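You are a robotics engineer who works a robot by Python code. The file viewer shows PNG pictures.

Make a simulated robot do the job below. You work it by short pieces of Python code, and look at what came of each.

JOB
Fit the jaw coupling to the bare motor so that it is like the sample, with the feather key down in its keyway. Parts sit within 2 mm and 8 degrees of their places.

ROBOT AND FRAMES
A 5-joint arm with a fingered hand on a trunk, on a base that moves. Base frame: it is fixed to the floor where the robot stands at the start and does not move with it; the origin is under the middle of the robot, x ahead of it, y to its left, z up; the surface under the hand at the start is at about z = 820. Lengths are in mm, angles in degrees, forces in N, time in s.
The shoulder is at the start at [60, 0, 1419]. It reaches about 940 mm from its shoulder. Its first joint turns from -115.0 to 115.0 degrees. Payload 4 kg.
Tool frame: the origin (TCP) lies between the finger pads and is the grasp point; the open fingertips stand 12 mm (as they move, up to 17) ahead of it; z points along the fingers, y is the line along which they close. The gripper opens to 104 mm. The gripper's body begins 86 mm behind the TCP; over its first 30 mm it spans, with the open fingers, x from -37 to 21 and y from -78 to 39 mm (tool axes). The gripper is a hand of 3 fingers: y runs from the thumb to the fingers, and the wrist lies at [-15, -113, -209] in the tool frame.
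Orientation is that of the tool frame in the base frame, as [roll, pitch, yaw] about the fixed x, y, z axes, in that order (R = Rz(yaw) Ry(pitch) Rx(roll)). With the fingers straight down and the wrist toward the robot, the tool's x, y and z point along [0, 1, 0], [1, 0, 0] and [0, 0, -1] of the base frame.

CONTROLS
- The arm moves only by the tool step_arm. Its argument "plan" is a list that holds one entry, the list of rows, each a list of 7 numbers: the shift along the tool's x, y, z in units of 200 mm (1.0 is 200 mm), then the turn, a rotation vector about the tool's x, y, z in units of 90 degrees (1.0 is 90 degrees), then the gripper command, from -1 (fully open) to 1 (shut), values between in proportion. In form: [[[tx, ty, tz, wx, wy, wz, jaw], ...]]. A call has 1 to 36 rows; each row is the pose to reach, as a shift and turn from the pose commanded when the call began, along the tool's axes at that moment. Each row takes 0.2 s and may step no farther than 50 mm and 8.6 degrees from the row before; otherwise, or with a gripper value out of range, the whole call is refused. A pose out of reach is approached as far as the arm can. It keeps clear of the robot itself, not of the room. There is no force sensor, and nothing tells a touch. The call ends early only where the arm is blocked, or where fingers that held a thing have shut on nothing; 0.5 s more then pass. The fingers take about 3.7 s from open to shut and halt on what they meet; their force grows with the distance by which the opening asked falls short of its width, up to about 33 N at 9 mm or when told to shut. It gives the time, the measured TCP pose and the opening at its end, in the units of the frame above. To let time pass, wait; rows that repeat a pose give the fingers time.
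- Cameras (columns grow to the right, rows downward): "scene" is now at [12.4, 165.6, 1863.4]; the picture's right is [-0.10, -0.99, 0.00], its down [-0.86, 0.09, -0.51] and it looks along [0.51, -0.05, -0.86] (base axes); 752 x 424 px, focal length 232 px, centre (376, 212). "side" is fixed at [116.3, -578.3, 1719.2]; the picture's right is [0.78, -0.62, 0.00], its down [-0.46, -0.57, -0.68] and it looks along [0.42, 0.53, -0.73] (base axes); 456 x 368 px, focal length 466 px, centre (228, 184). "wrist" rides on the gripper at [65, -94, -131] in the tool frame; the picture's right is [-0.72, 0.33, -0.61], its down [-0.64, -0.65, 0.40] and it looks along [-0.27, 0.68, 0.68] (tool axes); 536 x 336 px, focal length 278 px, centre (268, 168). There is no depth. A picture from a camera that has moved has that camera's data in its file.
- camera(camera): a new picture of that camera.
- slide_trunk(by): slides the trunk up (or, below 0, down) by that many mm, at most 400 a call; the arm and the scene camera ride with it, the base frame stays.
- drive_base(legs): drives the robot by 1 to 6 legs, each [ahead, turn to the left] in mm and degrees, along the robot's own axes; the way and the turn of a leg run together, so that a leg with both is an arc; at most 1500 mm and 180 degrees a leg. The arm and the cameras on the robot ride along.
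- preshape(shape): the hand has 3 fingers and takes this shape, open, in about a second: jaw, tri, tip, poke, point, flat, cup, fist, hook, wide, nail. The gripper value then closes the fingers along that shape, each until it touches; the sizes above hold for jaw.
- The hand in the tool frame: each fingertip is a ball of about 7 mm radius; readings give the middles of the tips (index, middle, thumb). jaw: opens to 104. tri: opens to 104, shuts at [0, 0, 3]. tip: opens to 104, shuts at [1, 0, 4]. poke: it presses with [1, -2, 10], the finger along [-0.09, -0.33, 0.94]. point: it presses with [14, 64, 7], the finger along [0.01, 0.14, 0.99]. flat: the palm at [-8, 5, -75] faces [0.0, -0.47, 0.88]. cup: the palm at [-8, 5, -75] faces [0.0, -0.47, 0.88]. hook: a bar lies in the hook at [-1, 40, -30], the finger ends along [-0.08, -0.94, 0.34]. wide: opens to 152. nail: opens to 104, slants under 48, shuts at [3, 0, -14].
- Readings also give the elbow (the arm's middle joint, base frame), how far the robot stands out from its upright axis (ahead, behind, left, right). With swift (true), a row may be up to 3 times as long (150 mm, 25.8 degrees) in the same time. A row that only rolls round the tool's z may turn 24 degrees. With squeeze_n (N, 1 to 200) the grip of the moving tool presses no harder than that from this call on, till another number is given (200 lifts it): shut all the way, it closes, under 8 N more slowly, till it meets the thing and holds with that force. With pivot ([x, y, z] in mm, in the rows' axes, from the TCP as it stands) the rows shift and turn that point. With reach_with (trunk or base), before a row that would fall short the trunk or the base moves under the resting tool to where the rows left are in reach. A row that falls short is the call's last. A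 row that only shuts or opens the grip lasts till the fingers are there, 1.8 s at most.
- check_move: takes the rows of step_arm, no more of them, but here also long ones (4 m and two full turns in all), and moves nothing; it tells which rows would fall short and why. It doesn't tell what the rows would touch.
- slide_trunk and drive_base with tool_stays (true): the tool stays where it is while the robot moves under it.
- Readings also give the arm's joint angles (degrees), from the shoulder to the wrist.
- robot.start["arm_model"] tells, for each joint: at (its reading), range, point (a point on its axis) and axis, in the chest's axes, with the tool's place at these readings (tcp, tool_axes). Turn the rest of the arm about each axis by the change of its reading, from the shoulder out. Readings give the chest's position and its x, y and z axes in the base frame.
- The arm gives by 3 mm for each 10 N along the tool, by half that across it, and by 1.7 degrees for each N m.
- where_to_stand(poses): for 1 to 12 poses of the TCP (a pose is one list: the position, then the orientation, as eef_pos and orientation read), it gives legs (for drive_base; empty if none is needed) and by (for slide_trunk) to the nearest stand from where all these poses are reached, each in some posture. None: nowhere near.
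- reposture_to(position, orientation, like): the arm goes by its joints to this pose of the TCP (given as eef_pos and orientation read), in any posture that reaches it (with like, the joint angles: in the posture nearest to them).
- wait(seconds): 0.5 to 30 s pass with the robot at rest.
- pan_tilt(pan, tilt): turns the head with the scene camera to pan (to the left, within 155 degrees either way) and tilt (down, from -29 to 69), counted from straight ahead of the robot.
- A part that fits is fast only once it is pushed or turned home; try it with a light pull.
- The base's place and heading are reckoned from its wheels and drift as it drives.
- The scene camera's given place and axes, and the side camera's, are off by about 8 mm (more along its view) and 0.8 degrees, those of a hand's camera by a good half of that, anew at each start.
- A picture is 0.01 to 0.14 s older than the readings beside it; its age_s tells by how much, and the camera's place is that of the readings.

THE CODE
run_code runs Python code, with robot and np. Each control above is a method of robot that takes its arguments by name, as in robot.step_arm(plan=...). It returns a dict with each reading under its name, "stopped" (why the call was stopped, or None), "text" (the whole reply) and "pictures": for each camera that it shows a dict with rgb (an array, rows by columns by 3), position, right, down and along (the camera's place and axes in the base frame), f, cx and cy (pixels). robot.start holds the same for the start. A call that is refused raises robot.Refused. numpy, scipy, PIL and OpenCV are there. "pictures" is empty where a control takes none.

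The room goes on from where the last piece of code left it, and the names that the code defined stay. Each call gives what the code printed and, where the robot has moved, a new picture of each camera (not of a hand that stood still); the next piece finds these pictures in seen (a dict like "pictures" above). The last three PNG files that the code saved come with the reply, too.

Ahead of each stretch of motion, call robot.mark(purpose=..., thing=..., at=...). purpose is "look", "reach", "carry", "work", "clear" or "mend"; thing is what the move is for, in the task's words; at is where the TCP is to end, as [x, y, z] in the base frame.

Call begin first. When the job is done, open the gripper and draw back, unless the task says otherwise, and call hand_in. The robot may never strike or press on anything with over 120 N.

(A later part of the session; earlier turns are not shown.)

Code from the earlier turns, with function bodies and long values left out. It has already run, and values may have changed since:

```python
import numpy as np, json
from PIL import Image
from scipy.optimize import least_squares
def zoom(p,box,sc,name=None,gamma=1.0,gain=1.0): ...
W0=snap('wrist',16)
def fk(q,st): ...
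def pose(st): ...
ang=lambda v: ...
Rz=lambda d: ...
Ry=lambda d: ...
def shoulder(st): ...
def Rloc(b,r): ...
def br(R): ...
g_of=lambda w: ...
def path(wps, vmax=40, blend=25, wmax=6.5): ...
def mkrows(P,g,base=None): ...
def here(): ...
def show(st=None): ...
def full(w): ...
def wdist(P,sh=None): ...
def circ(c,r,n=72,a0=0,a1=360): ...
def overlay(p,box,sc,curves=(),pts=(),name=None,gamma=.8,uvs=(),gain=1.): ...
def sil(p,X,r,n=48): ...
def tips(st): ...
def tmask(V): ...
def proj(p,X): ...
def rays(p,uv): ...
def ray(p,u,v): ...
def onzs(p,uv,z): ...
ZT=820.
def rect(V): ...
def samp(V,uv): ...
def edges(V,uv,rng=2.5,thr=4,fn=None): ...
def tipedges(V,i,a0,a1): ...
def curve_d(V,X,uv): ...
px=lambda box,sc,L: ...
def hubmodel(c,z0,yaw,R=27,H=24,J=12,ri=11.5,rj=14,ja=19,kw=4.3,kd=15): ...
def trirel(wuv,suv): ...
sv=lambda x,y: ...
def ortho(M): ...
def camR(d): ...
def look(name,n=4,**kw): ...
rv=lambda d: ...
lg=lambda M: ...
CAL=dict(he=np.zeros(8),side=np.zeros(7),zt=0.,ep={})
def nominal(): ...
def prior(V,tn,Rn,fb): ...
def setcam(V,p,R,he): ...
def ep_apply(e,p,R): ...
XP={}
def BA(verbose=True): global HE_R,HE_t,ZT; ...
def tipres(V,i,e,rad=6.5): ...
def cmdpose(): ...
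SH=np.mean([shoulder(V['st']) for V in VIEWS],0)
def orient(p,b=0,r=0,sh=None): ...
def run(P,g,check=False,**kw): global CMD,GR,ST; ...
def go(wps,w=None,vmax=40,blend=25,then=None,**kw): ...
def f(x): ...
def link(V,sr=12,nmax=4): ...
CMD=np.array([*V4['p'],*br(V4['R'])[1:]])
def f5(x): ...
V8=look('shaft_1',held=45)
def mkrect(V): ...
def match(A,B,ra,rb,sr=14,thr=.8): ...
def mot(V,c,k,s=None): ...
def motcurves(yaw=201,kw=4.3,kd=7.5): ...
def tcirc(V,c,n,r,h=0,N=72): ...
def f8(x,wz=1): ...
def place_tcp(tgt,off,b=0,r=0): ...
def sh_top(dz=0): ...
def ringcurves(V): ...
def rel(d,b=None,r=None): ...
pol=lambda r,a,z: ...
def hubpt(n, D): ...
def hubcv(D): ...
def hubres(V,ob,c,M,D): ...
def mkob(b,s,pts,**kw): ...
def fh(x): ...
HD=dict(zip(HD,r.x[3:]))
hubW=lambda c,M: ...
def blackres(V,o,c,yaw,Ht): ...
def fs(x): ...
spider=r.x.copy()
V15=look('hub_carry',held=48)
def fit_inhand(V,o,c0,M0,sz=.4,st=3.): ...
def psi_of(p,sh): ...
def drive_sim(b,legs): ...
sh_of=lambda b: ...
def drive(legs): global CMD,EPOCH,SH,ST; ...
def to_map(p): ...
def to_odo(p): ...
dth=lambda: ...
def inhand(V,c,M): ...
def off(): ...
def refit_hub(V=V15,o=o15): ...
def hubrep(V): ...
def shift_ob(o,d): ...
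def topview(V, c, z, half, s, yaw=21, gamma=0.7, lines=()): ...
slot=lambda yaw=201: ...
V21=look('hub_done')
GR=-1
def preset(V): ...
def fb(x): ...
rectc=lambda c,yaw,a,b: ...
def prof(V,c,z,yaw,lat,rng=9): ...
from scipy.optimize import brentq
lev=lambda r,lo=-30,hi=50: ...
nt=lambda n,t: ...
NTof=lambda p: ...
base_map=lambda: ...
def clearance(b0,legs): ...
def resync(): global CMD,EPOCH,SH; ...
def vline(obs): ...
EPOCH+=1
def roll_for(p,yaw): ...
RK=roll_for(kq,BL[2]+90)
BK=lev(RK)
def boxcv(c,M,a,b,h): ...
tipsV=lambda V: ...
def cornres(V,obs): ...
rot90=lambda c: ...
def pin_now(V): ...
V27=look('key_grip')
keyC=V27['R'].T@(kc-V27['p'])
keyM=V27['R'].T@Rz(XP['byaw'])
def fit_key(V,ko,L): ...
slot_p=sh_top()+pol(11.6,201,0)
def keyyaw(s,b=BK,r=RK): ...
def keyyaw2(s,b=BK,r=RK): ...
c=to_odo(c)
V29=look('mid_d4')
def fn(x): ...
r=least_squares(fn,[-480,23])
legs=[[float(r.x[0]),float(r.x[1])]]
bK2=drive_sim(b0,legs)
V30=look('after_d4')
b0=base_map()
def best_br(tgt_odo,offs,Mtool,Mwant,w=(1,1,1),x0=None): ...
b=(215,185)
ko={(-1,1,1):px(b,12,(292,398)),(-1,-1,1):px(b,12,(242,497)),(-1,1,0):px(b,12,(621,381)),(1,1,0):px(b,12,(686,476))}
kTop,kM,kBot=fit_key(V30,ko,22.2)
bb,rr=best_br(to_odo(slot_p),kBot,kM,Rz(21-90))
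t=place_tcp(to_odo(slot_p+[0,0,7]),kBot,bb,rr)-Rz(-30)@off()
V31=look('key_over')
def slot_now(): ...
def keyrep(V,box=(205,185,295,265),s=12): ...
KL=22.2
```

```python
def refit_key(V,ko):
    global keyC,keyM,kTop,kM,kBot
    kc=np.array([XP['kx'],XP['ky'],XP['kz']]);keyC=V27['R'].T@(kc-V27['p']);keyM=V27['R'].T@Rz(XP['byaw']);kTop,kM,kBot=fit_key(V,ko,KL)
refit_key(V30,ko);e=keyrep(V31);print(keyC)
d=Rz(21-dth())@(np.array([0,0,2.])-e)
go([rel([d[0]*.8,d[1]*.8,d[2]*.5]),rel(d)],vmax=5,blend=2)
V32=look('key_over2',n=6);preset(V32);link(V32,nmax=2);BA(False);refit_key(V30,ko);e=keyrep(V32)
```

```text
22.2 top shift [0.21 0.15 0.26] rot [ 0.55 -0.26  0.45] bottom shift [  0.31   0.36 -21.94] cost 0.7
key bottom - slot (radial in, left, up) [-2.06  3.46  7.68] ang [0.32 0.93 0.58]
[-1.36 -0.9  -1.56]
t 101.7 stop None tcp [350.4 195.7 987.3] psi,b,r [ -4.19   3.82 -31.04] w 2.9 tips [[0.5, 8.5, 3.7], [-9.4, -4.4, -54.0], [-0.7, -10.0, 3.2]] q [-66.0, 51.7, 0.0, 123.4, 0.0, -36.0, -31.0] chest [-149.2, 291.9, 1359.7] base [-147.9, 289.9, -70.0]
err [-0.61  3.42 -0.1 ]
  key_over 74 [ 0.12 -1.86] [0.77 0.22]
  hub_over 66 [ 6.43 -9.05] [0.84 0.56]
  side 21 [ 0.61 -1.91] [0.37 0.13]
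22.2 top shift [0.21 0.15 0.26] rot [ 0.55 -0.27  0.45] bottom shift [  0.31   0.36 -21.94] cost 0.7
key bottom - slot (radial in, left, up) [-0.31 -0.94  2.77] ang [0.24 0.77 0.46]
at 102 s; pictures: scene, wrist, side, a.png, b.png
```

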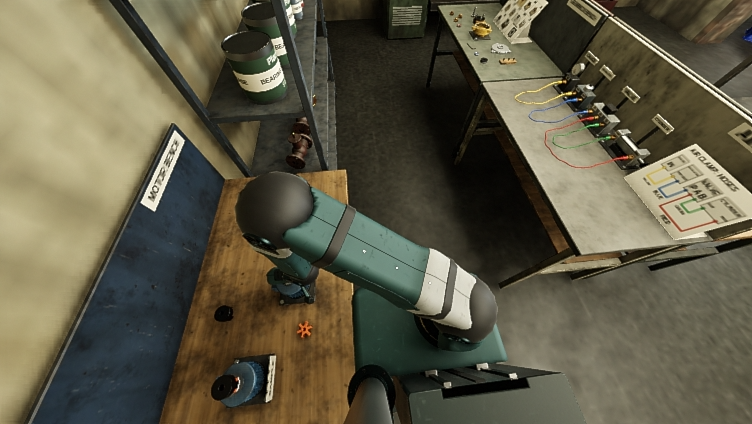

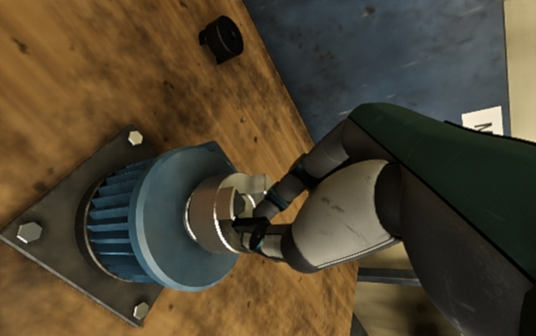

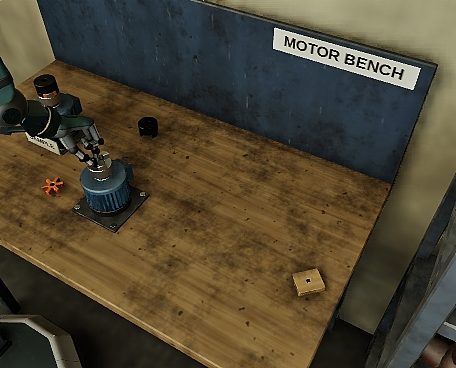

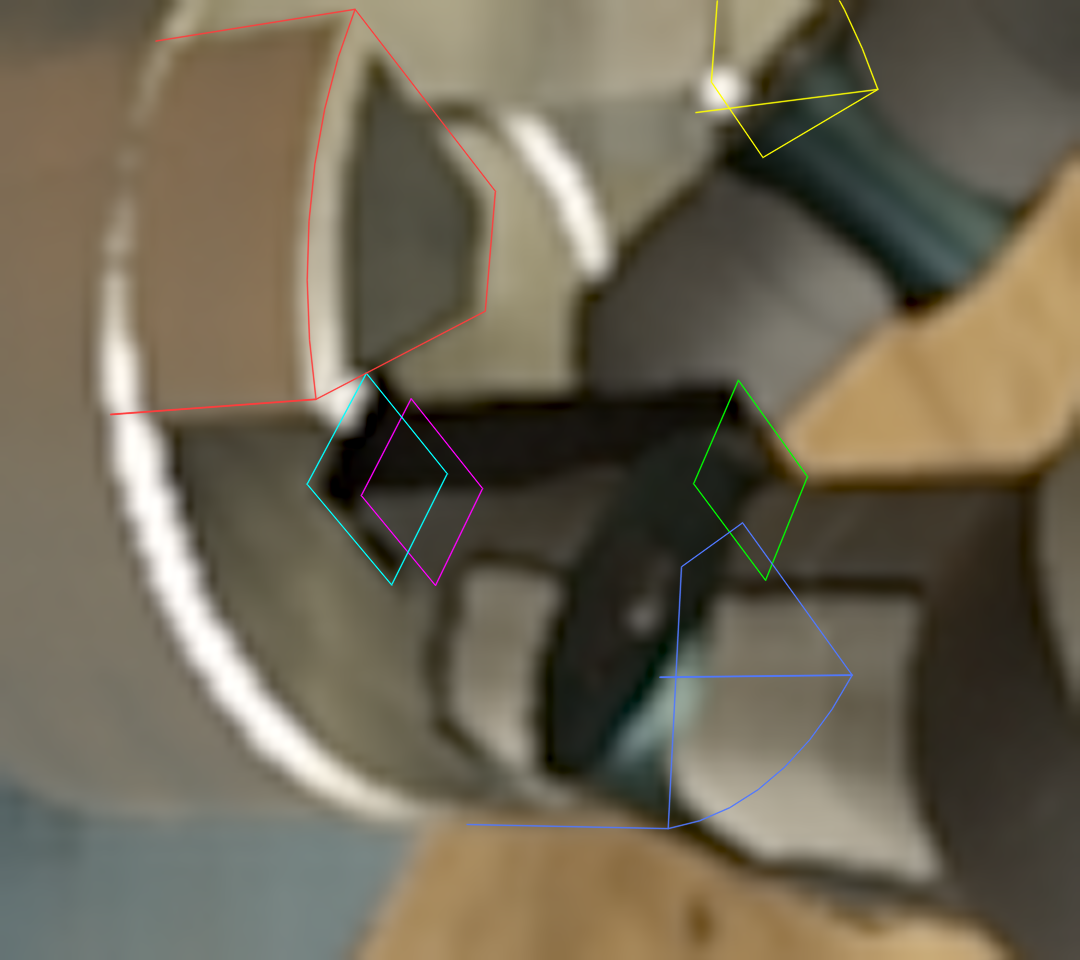

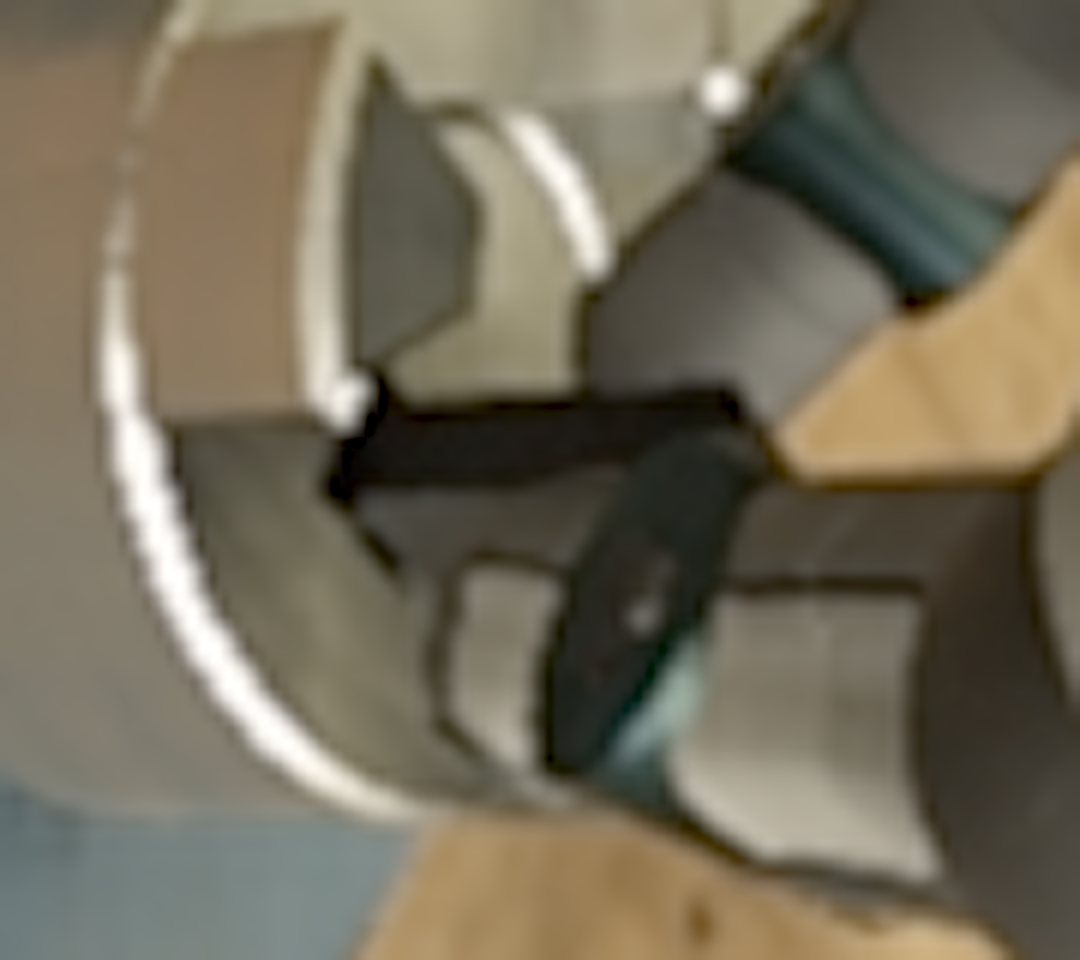

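```python
d=Rz(21-dth())@np.array([.4,.85,-2.3])
run([rel([d[0],d[1],-.7]),rel([d[0],d[1],-1.6]),rel(d)],GR)
V33=look('key_mouth',n=6);preset(V33);link(V33,nmax=1);BA(False);refit_key(V30,ko);e=keyrep(V33)
```

```text
t 102.5 stop None tcp [351.6 195.2 984.1] psi,b,r [ -4.19   3.82 -31.04] w 2.9 tips [[0.5, 8.5, 3.7], [-9.4, -4.4, -54.0], [-0.7, -10.0, 3.2]] q [-66.0, 52.2, 0.0, 123.1, 0.0, -36.1, -31.0] chest [-149.2, 291.9, 1359.7] base [-147.9, 289.9, -70.0]
err [ 0.51  1.98 -1.  ]
  key_over2 72 [0.48 0.9 ] [0.4  0.19]
  side 20 [ 1.6  -1.12] [0.27 0.15]
22.2 top shift [0.21 0.14 0.26] rot [ 0.55 -0.26  0.45] bottom shift [  0.31   0.36 -21.94] cost 0.7
key bottom - slot (radial in, left, up) [ 0.32 -0.9   0.26] ang [0.29 0.8  0.47]
at 103 s; pictures: scene, wrist, side, a.png, b.png
```

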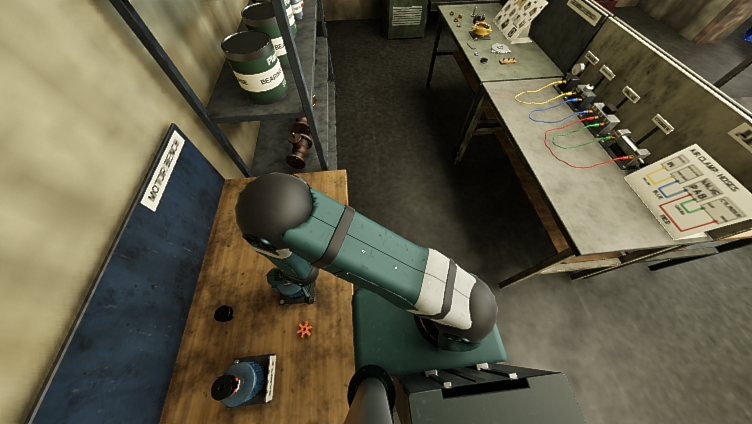

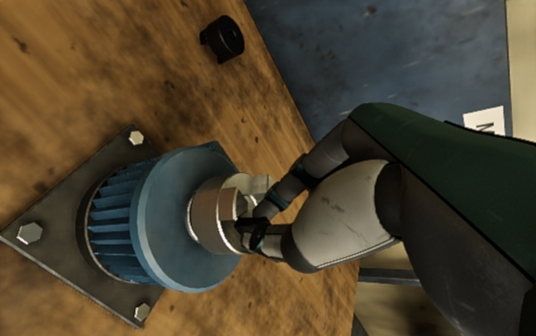

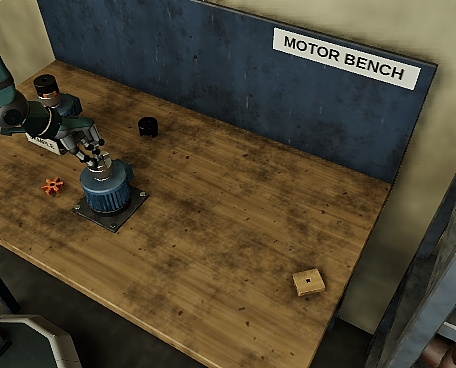

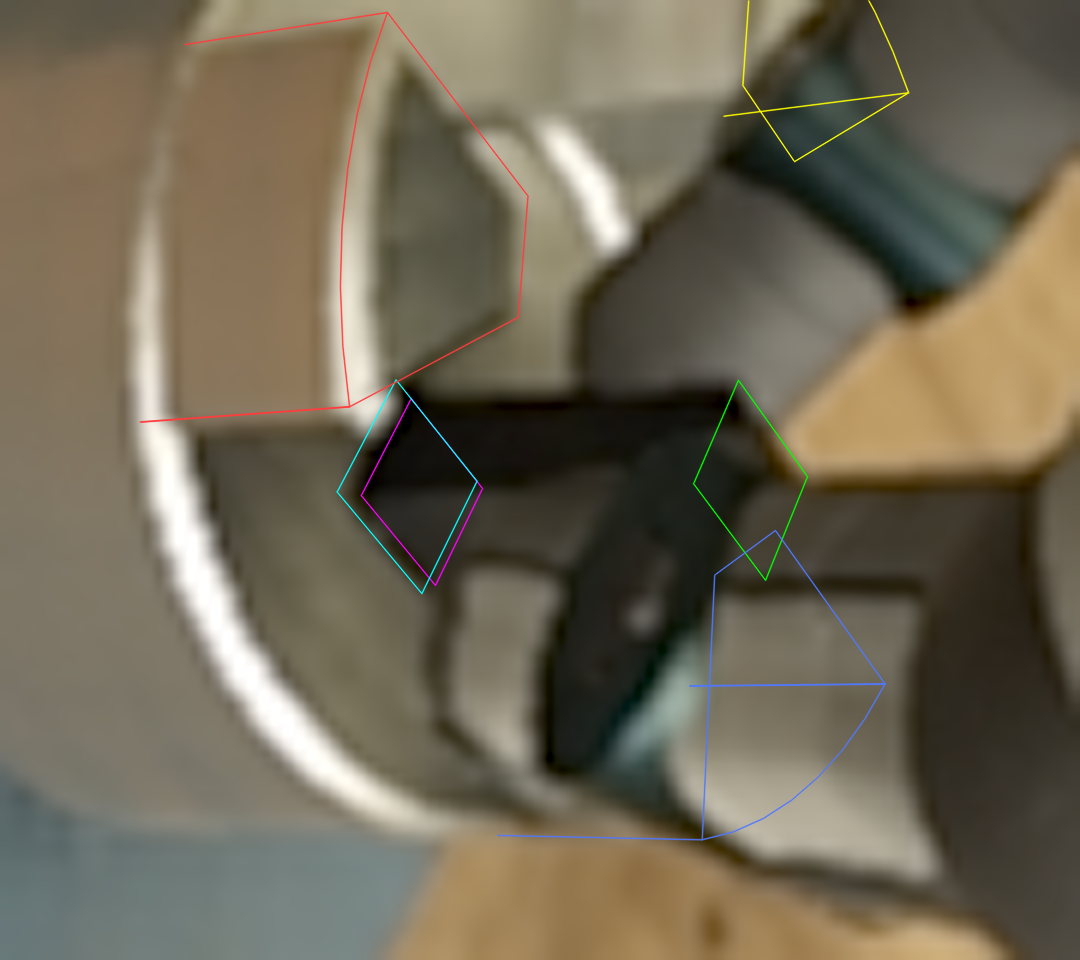

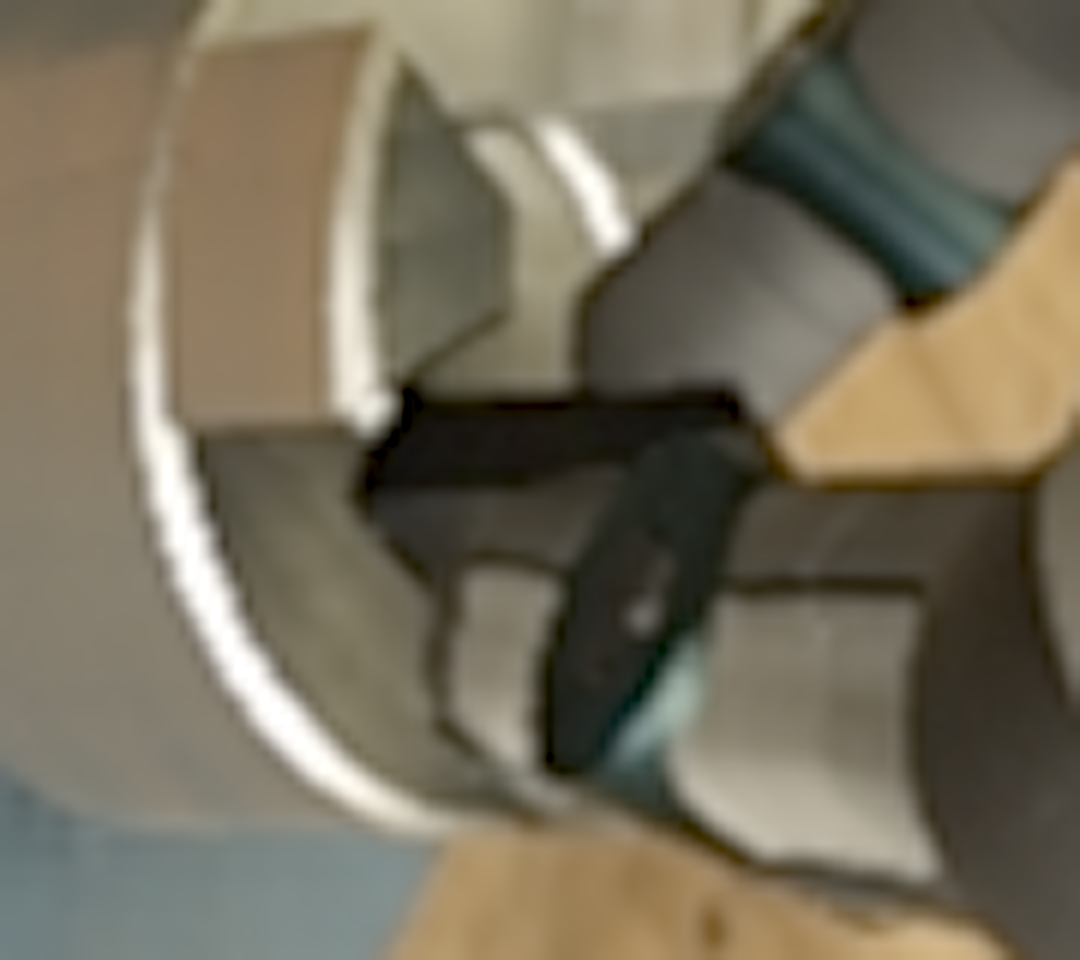

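```python
d=Rz(21-dth())@np.array([-.1,.7,-3.4])
run([rel([d[0],d[1],0]),rel([d[0],d[1],-.5]),rel([d[0],d[1],-1.3]),rel([d[0],d[1],-2.3]),rel(d)],GR)
V34=look('key_in1',n=6);preset(V34);link(V34,nmax=1);BA(False);refit_key(V30,ko);e=keyrep(V34)
```

```text
t 104.0 stop None tcp [352.7 195.  979. ] psi,b,r [ -4.19   3.82 -31.04] w 2.9 tips [[1.0, 7.7, 4.4], [-9.4, -4.4, -54.0], [1.8, -10.2, 3.2]] q [-66.0, 53.1, 0.0, 122.6, 0.0, -36.5, -31.0] chest [-149.1, 291.9, 1359.7] base [-147.9, 289.9, -70.0]
err [ 1.94  1.16 -2.7 ]
  key_mouth 71 [-0.87  0.35] [0.08 0.07]
  side 19 [ 0.72 -0.83] [0.28 0.19]
22.2 top shift [0.21 0.14 0.26] rot [ 0.56 -0.26  0.45] bottom shift [  0.31   0.36 -21.94] cost 0.7
key bottom - slot (radial in, left, up) [ 0.84 -0.7  -4.81] ang [0.28 0.8  0.48]
at 104 s; pictures: scene, wrist, side, a.png, b.png
```

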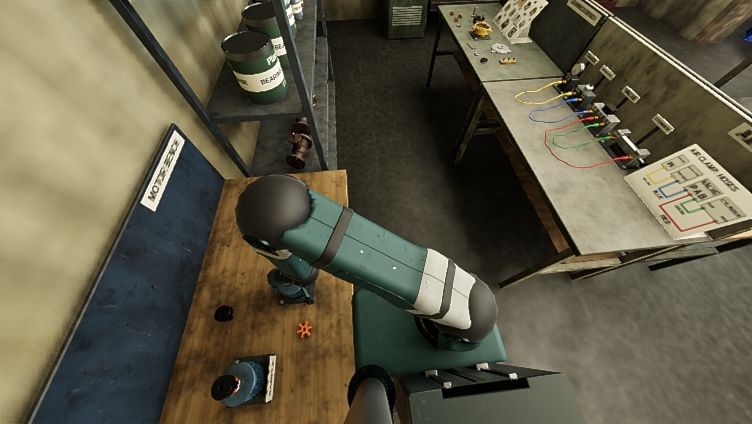

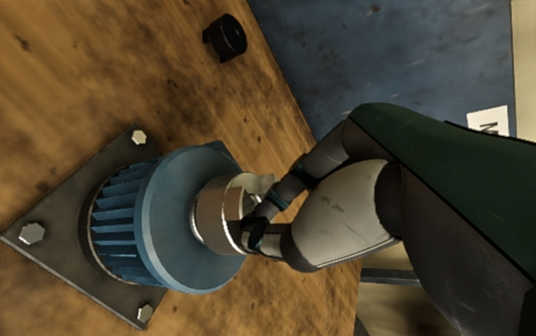

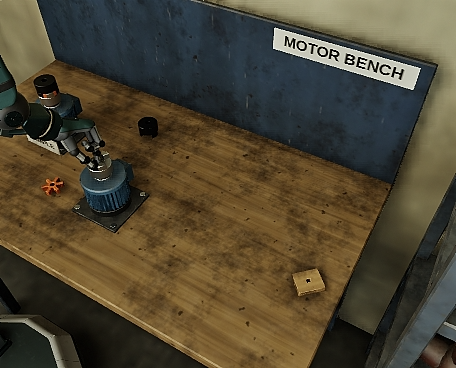

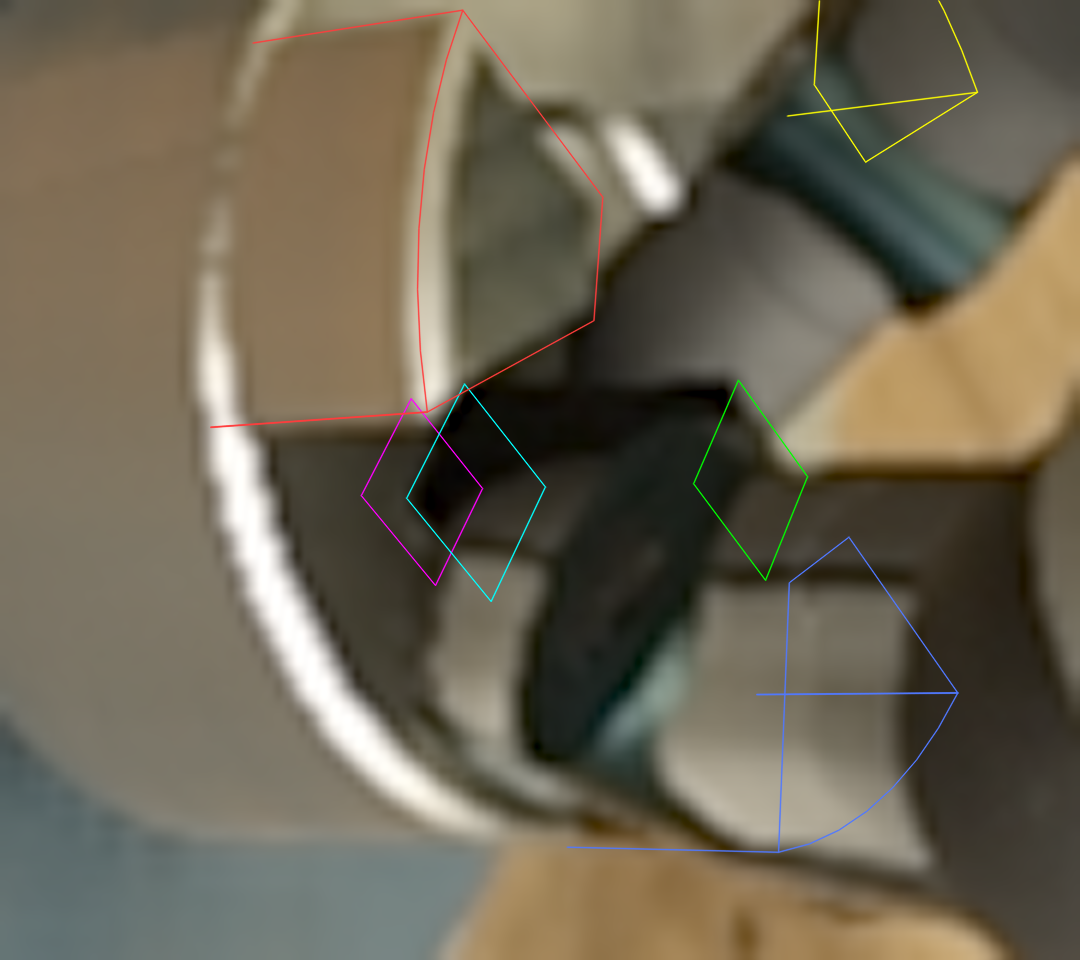

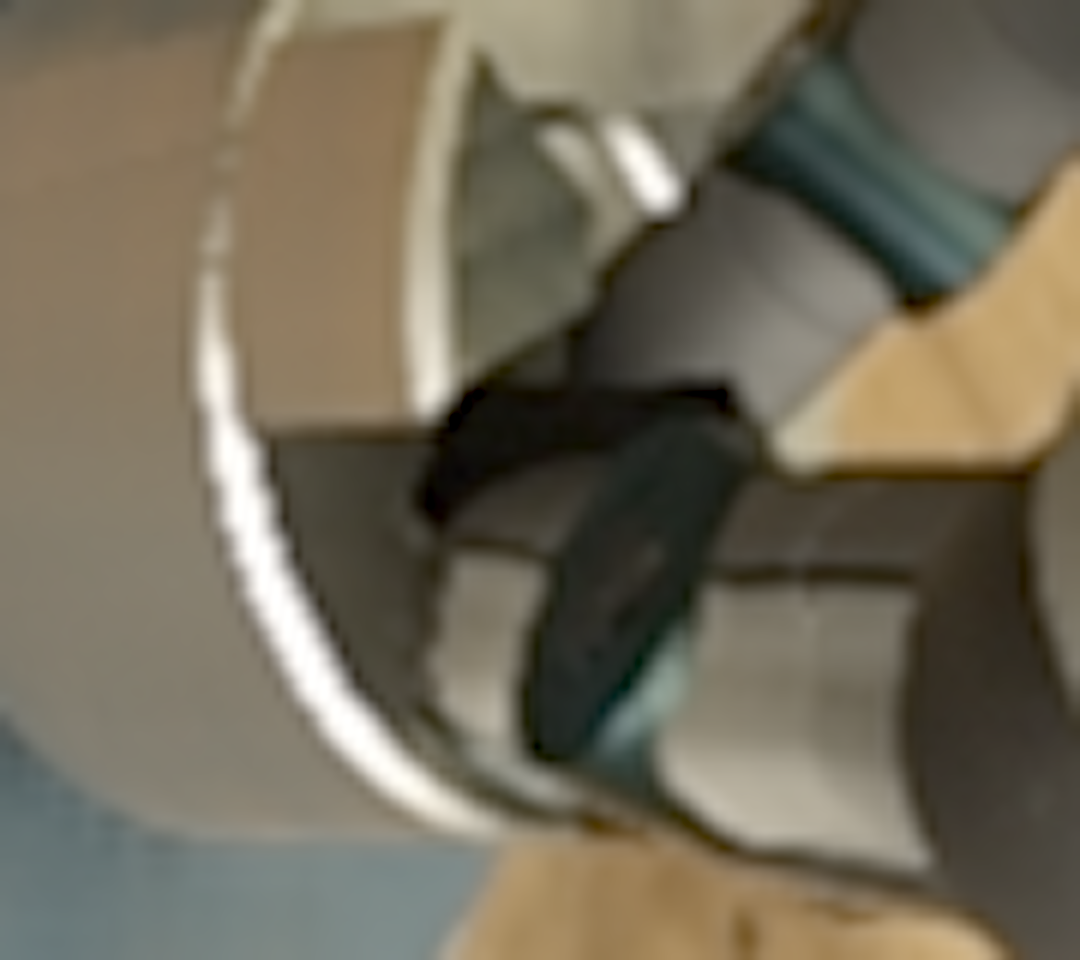

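```python
d=Rz(21-dth())@np.array([-.7,.2,-2.2])
run([rel(d*.5),rel(d),rel(d)],[GR,GR,g_of(13)])
V35=look('key_rel',n=6);preset(V35);link(V35,nmax=1);BA(False);e=keyrep(V35)
```

```text
t 105.7 stop None tcp [348.4 194.8 977.8] psi,b,r [ -4.11   3.9  -30.98] w 14.1 tips [[0.5, 13.7, 3.6], [-7.8, -5.1, -53.9], [1.7, -14.8, 3.1]] q [-66.1, 53.3, 0.0, 122.8, 0.0, -36.9, -31.0] chest [-149.3, 291.8, 1359.7] base [-147.9, 289.9, -70.0]
err [-1.63  1.01 -1.7 ]
  key_over 69 [ 1.35 -0.46] [0.87 0.17]
  side 16 [ 1.67 -0.63] [0.45 0.17]
key bottom - slot (radial in, left, up) [-0.94  0.15 -6.35] ang [0.28 0.81 0.49]
at 106 s; pictures: scene, wrist, side, a.png, b.png
```

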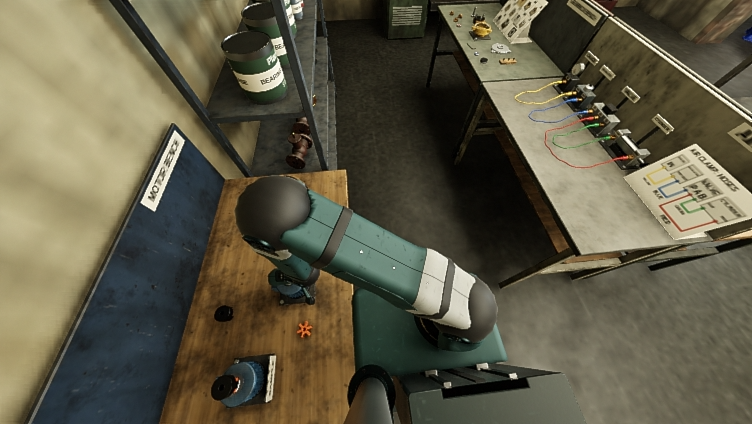

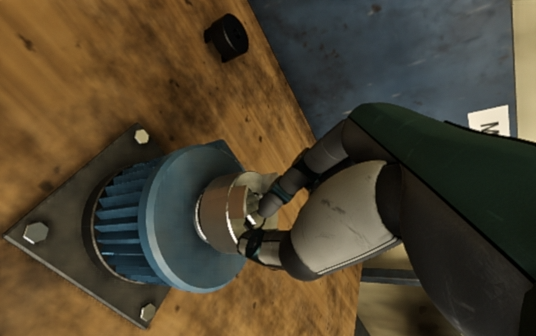

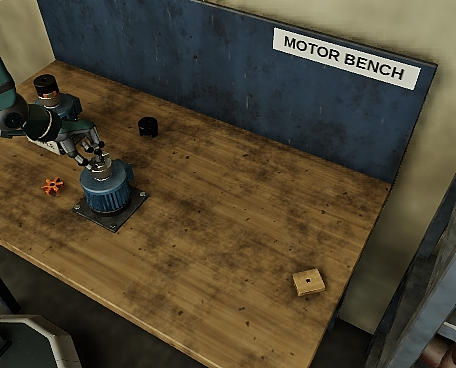

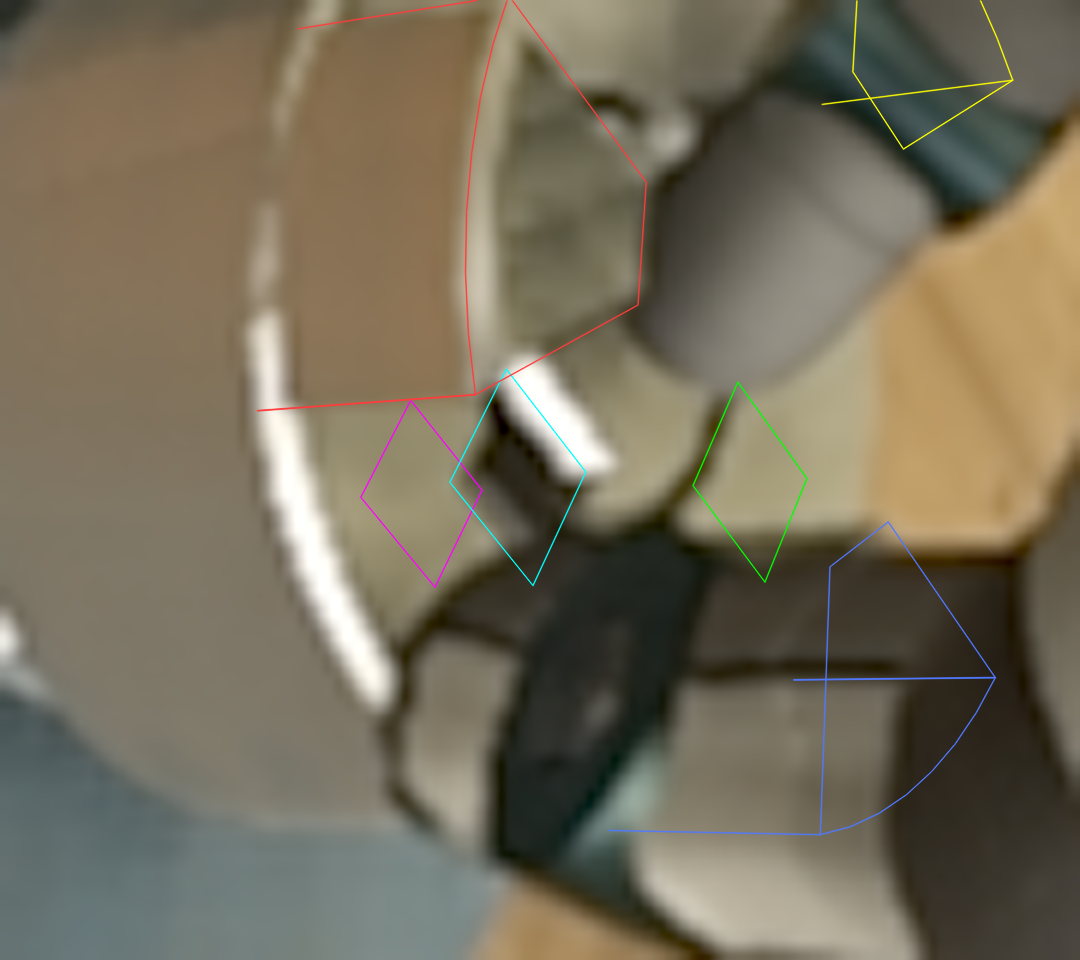

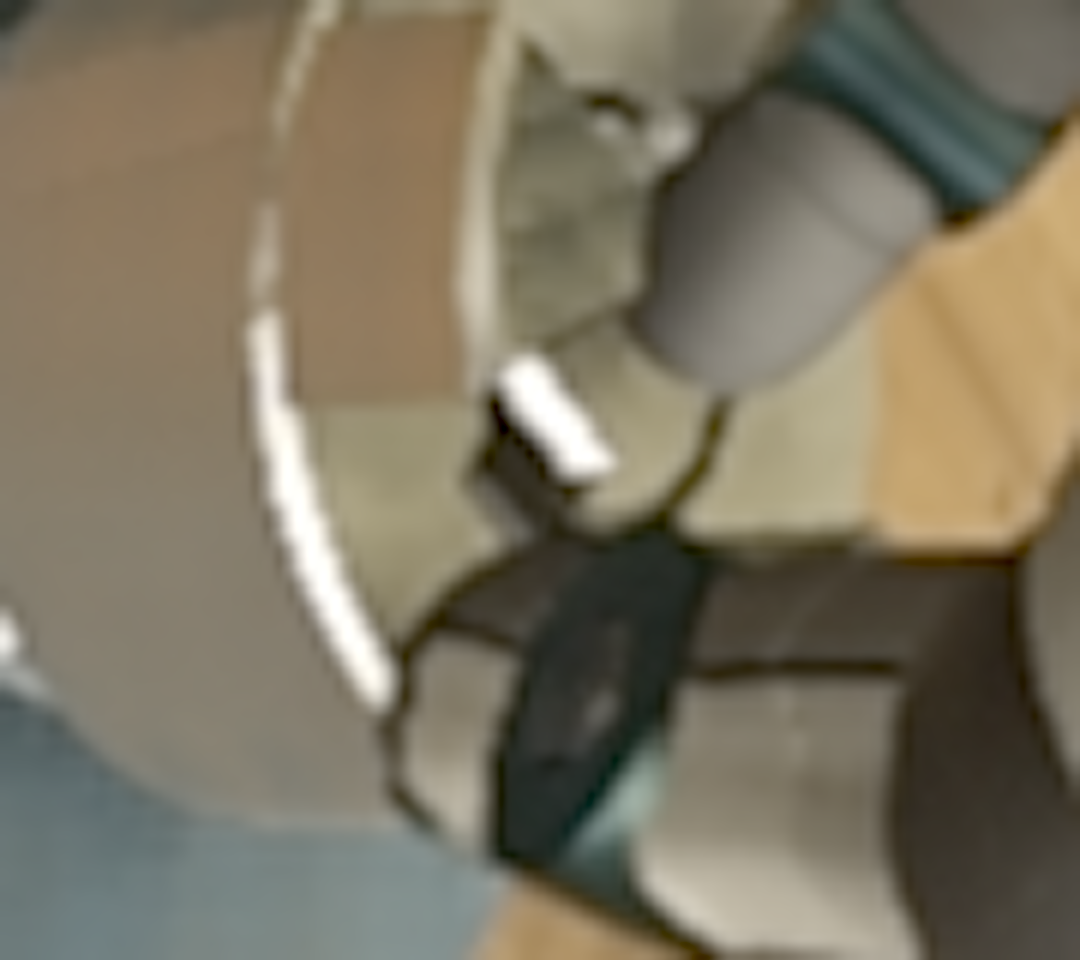

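```python
robot.mark(purpose='clear',thing='feather key',at=[352,198,1015])
go([rel([-1,0,22]),rel([-1,3,44],lev(-12),-12)],vmax=20,blend=10)
V36=look('key_done',n=6);preset(V36);link(V36,nmax=2);BA(False)
Image.fromarray(np.hstack([topview(V,sh_top(),XP['zs'],30,11,gamma=.55,lines=[rectc(slot_now(),21,3.9,4.4)]) for V in(V21,V36)])).save('a.png')
u=proj(V36,slot_now()).astype(int);zoom(V36,(u[0]-25,u[1]-35,u[0]+35,u[1]+25),16,'b.png',.5);
```

```text
t 107.5 stop None tcp [ 348.8  197.5 1021.9] psi,b,r [ -5.41   0.4  -11.91] w 14.3 tips [[0.5, 13.7, 3.6], [-7.9, -4.2, -47.0], [0.1, -14.6, 2.6]] q [-64.8, 44.7, 0.0, 124.7, 0.0, -26.7, -11.8] chest [-149.3, 291.9, 1359.7] base [-147.9, 289.9, -70.0]
err [-0.23  0.71 -1.6 ]
  hub_done 17 [  7.15 -11.38] [0.99 0.23]
  hub_in1 90 [  7.99 -10.06] [0.74 0.78]
  side 54 [ 0.8  -1.04] [0.55 0.23]
at 107 s; pictures: scene, wrist, side, a.png, b.png
```

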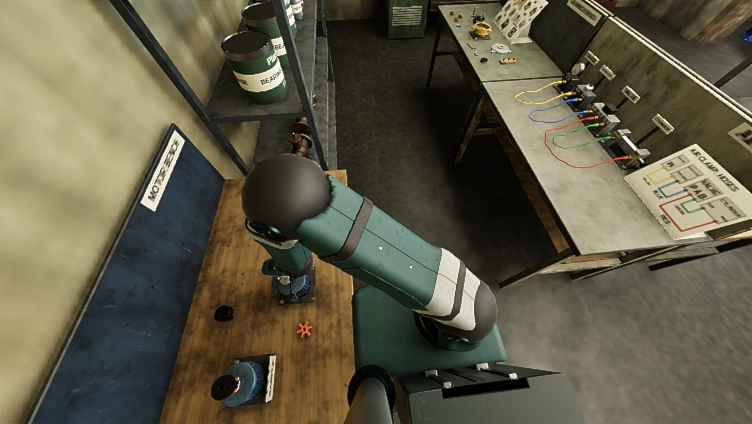

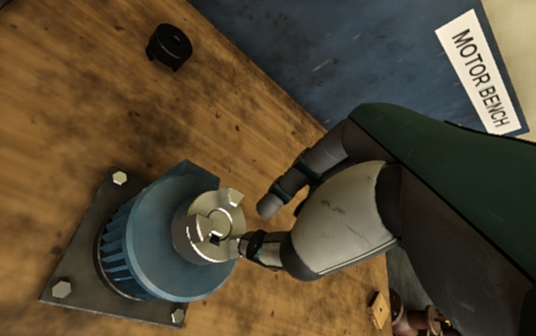

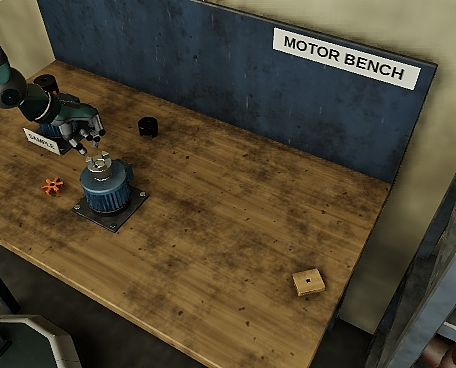

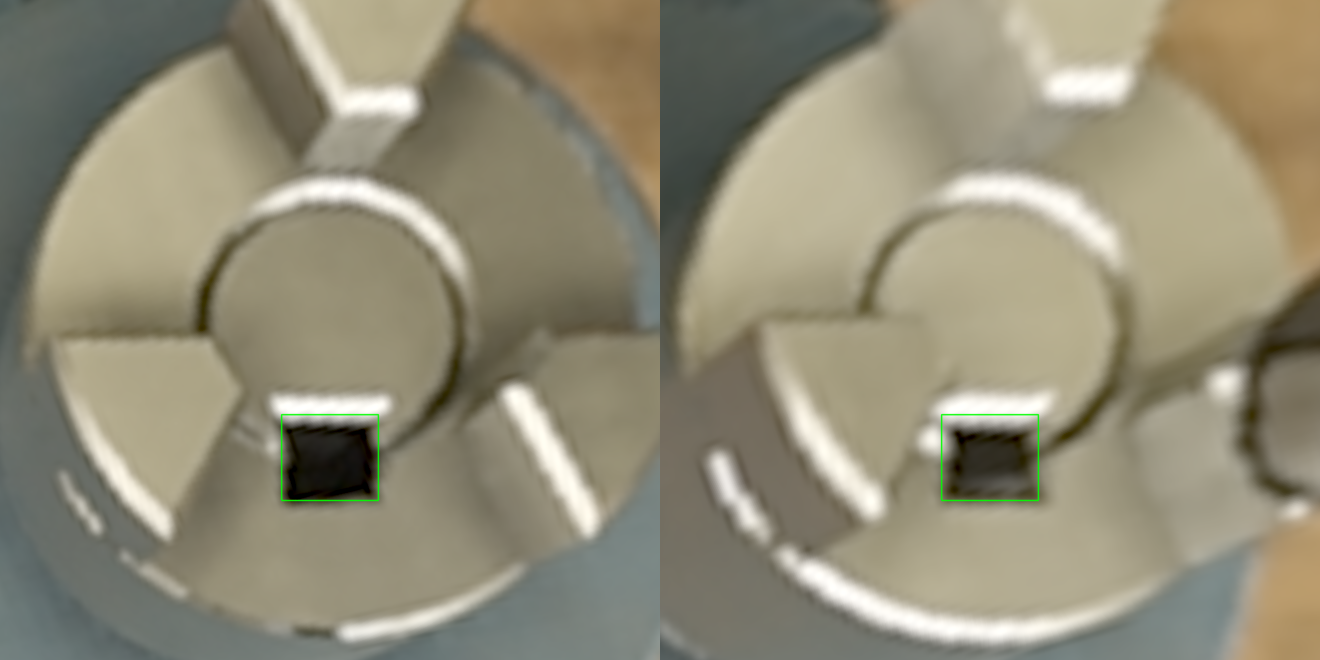

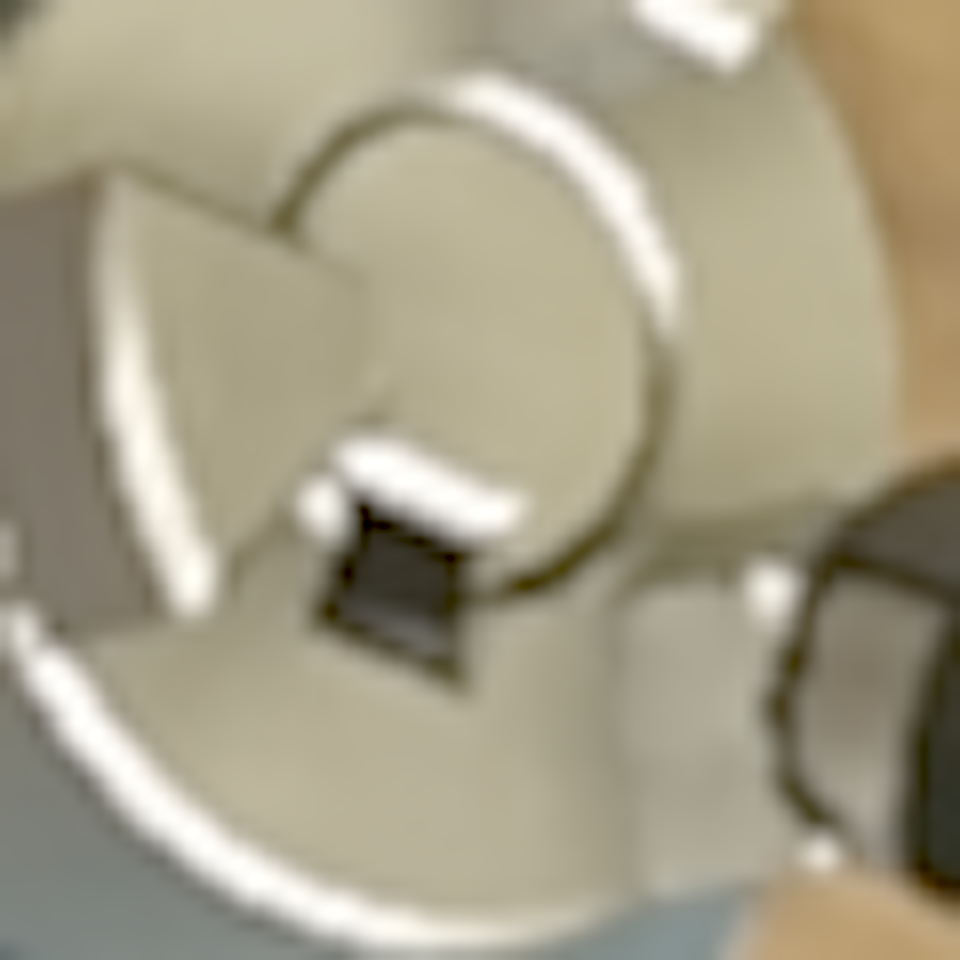

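```python
for V,uv in[(V8,px((115,190),12,[(396,563),(508,663)])),(W0,px((230,150),10,[(376,490),(450,560)]))]:
    r=least_squares(lambda x:(proj(V,sh_top()+np.array([[11.1,-x[1],-x[0]],[11.1,x[1],-x[0]]])@Rz(201).T)-uv).ravel(),[23,4.3]);print('keyway depth, half width',r.x,r.fun)
sp15=np.array([(147,581),(226,601),(242,672),(170,732),(81,718),(69,641)])/2.5
def fs2(x):
    c=np.array([x[0],x[1],ZT+x[3]]);return np.r_[fs(x),(proj(V15,[c+pol(x[4],x[2]+60-60*k,0) for k in range(6)])-sp15).ravel()]
r=least_squares(fs2,spider);spider=r.x;print(spider,r.fun.std())
sq=to_odo([*spider[:2],ZT]);r1=brentq(lambda r:ang(orient(sq,lev(r),r)[:,1])+dth()-(spider[2]-30),-40,40);print('roll to enter the gaps',r1)
r2=roll_for(to_odo(sh_top()),21);print('roll at the motor',r2,'turn on the bench',ang(orient(sq,lev(r2),r2)[:,1])+dth()-(spider[2]-30))
PIN=np.array([0.3,-0.8,3.3])
t=place_tcp(sq+[0,0,26],PIN,lev(r1),r1)-off()
robot.mark(purpose='reach',thing='orange spider',at=[float(t[0]),float(t[1]),834])
go([(t[0]+10,t[1]-22,990,lev(r1),r1*.6),(t[0],t[1],900,lev(r1)+.2,r1),(*t,lev(r1)+.2,r1)],w=38,vmax=34,blend=50)
V37=look('sp_1');preset(V37);link(V37,nmax=3);BA(False)
def spcv(R=27,w=4.2,H=13.4):
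    o=[];rc=13
    for k in range(6): o+=[Rz(60*k)@np.array(p) for p in([np.sqrt(rc*rc-w*w),-w,H],[R,-w,H],[R,w,H],[np.sqrt(rc*rc-w*w),w,H])]
    o=np.array(o+o[:1]);return [o,o-[0,0,H]]
spW=lambda c,M:[X@M.T+c for X in spcv(spider[4],spider[5],spider[3])]
overlay(V37,(170,160,320,300),7,spW([*spider[:2],ZT],Rz(spider[2]))[:1],tipsV(V37),'a.png');
```

```text
keyway depth, half width [23.4   3.97] [-0.29 -0.1  -0.05 -0.39]
keyway depth, half width [23.7   4.54] [0.11 0.15 0.15 0.11]
[266.47 351.34  36.77  13.75  27.02   4.17] 0.4234588490475411
roll to enter the gaps 7.943481218509993
roll at the motor -30.230626412315303 turn on the bench 33.4255136351685
t 110.1 stop None tcp [273.1 341.9 850.4] psi,b,r [12.18  0.1   8.48] w 36.6 tips [[0.1, 25.3, 3.8], [-7.9, -4.2, -47.0], [0.5, -27.3, 3.5]] q [-82.2, 74.9, 0.0, 117.2, 0.0, -49.2, 8.3] chest [-149.1, 291.9, 1359.7] base [-147.9, 289.9, -70.0]
err [ 0.3   1.25 -0.48]
  pre_d3 25 [0.2  0.52] [0.21 0.32]
  shaft_4 24 [1.73 1.31] [0.16 0.46]
  shaft_3 24 [ 0.5  -0.03] [0.37 0.49]
  side 2 [ 1.5  -1.64] [0.47 0.22]
at 110 s; pictures: scene, wrist, side, a.png
```

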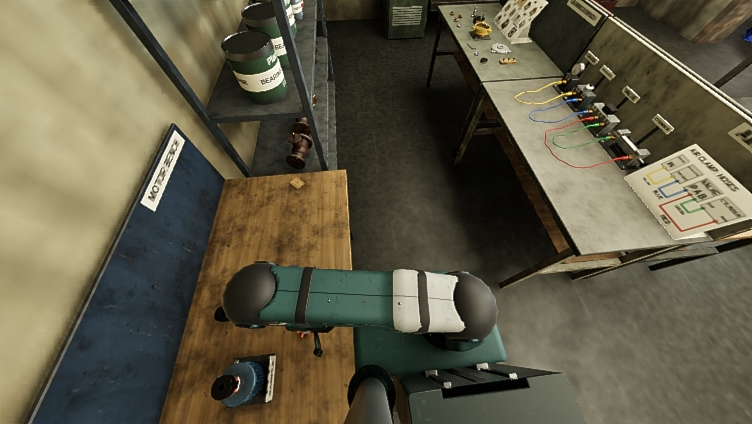

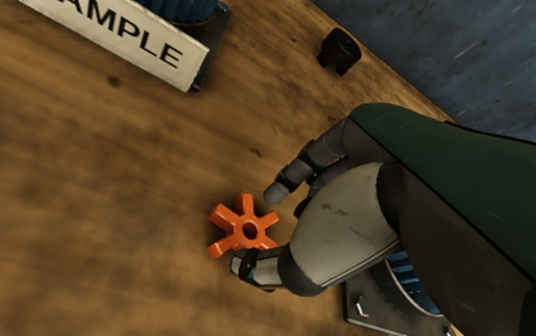

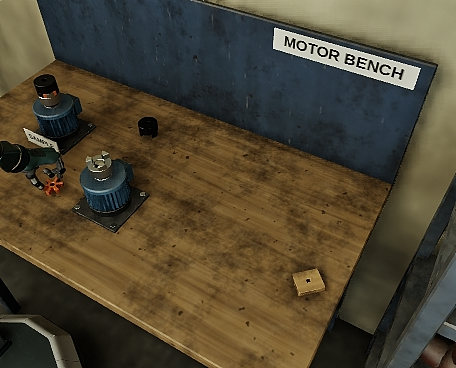

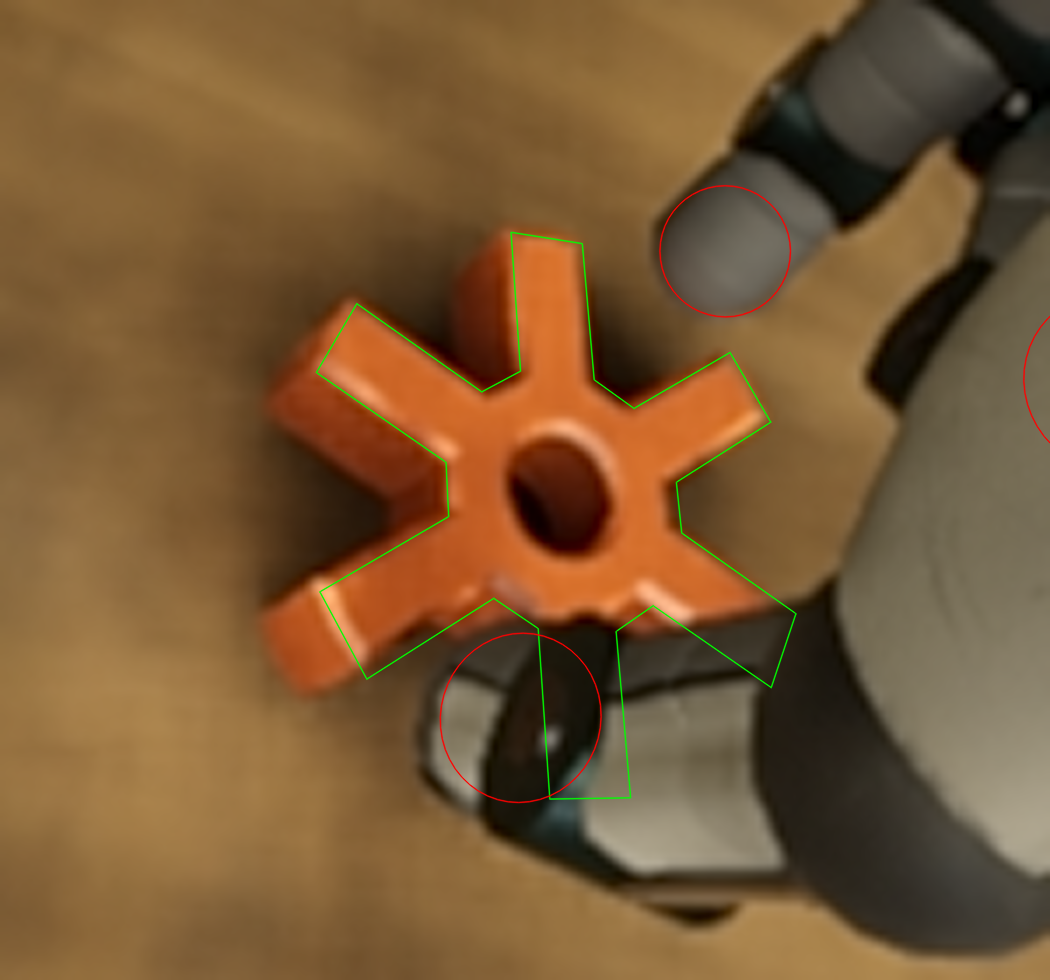

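```python
o_=off();sq=to_odo([*spider[:2],ZT]);print(o_,Rz(-6.8)@(V37['p']+V37['R']@PIN-[*spider[:2],ZT]))
def sp_pose(r,h): return (*(place_tcp(sq+[0,0,h],PIN,lev(r),r)-o_),lev(r)+.25,r)
P=list(path([CMD,sp_pose(r1-.4,10.5)],7));g=[g_of(34)]*len(P)
u=np.cumsum([1,2,3,4,4,4,4,3,2,1.]);u/=u[-1]
for k in u: P.append(np.array(sp_pose(r1-.4+(r2-r1+.4)*k,10.5)));g.append(g_of(34))
run(P,g,check=True)
robot.mark(purpose='work',thing='orange spider',at=[float(v) for v in P[-1][:3]])
run(P,g)
V38=look('sp_2');preset(V38);link(V38,nmax=3);BA(False)
print(Rz(-40)@(V38['p']+V38['R']@PIN-[*spider[:2],ZT]),ang(V38['R'][:,1]))
overlay(V38,(190,155,340,295),7,spW([*spider[:2],ZT],Rz(spider[2]+33.4))[:1],tipsV(V38),'a.png');
```

```text
[ 0.39  1.26 -0.92] [-0.09  0.17 26.49]
15 every row is in reach
fingertips at the last pose, as now bent (base frame): [[293.0, 360.0, 830.0], [264.0, 348.0, 881.0], [251.0, 327.0, 831.0]]
t 113.4 stop None tcp [272.2 343.7 834.1] psi,b,r [ 15.73   4.   -29.91] w 35.1 tips [[0.1, 23.8, 3.6], [-8.4, -4.3, -47.0], [0.6, -24.9, 3.8]] q [-85.9, 78.5, 0.0, 115.6, 0.0, -55.1, -29.8] chest [-149.2, 291.9, 1359.7] base [-147.9, 289.9, -70.0]
err [ 0.05  1.57 -0.74]
  sp_1 13 [0.85 1.13] [0.09 0.21]
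  hub_carry 5 [4.01 2.37] [0.08 0.26]
[ 0.47  1.06 10.9 ] 40.19113380541208
at 113 s; pictures: scene, wrist, side, a.png
```

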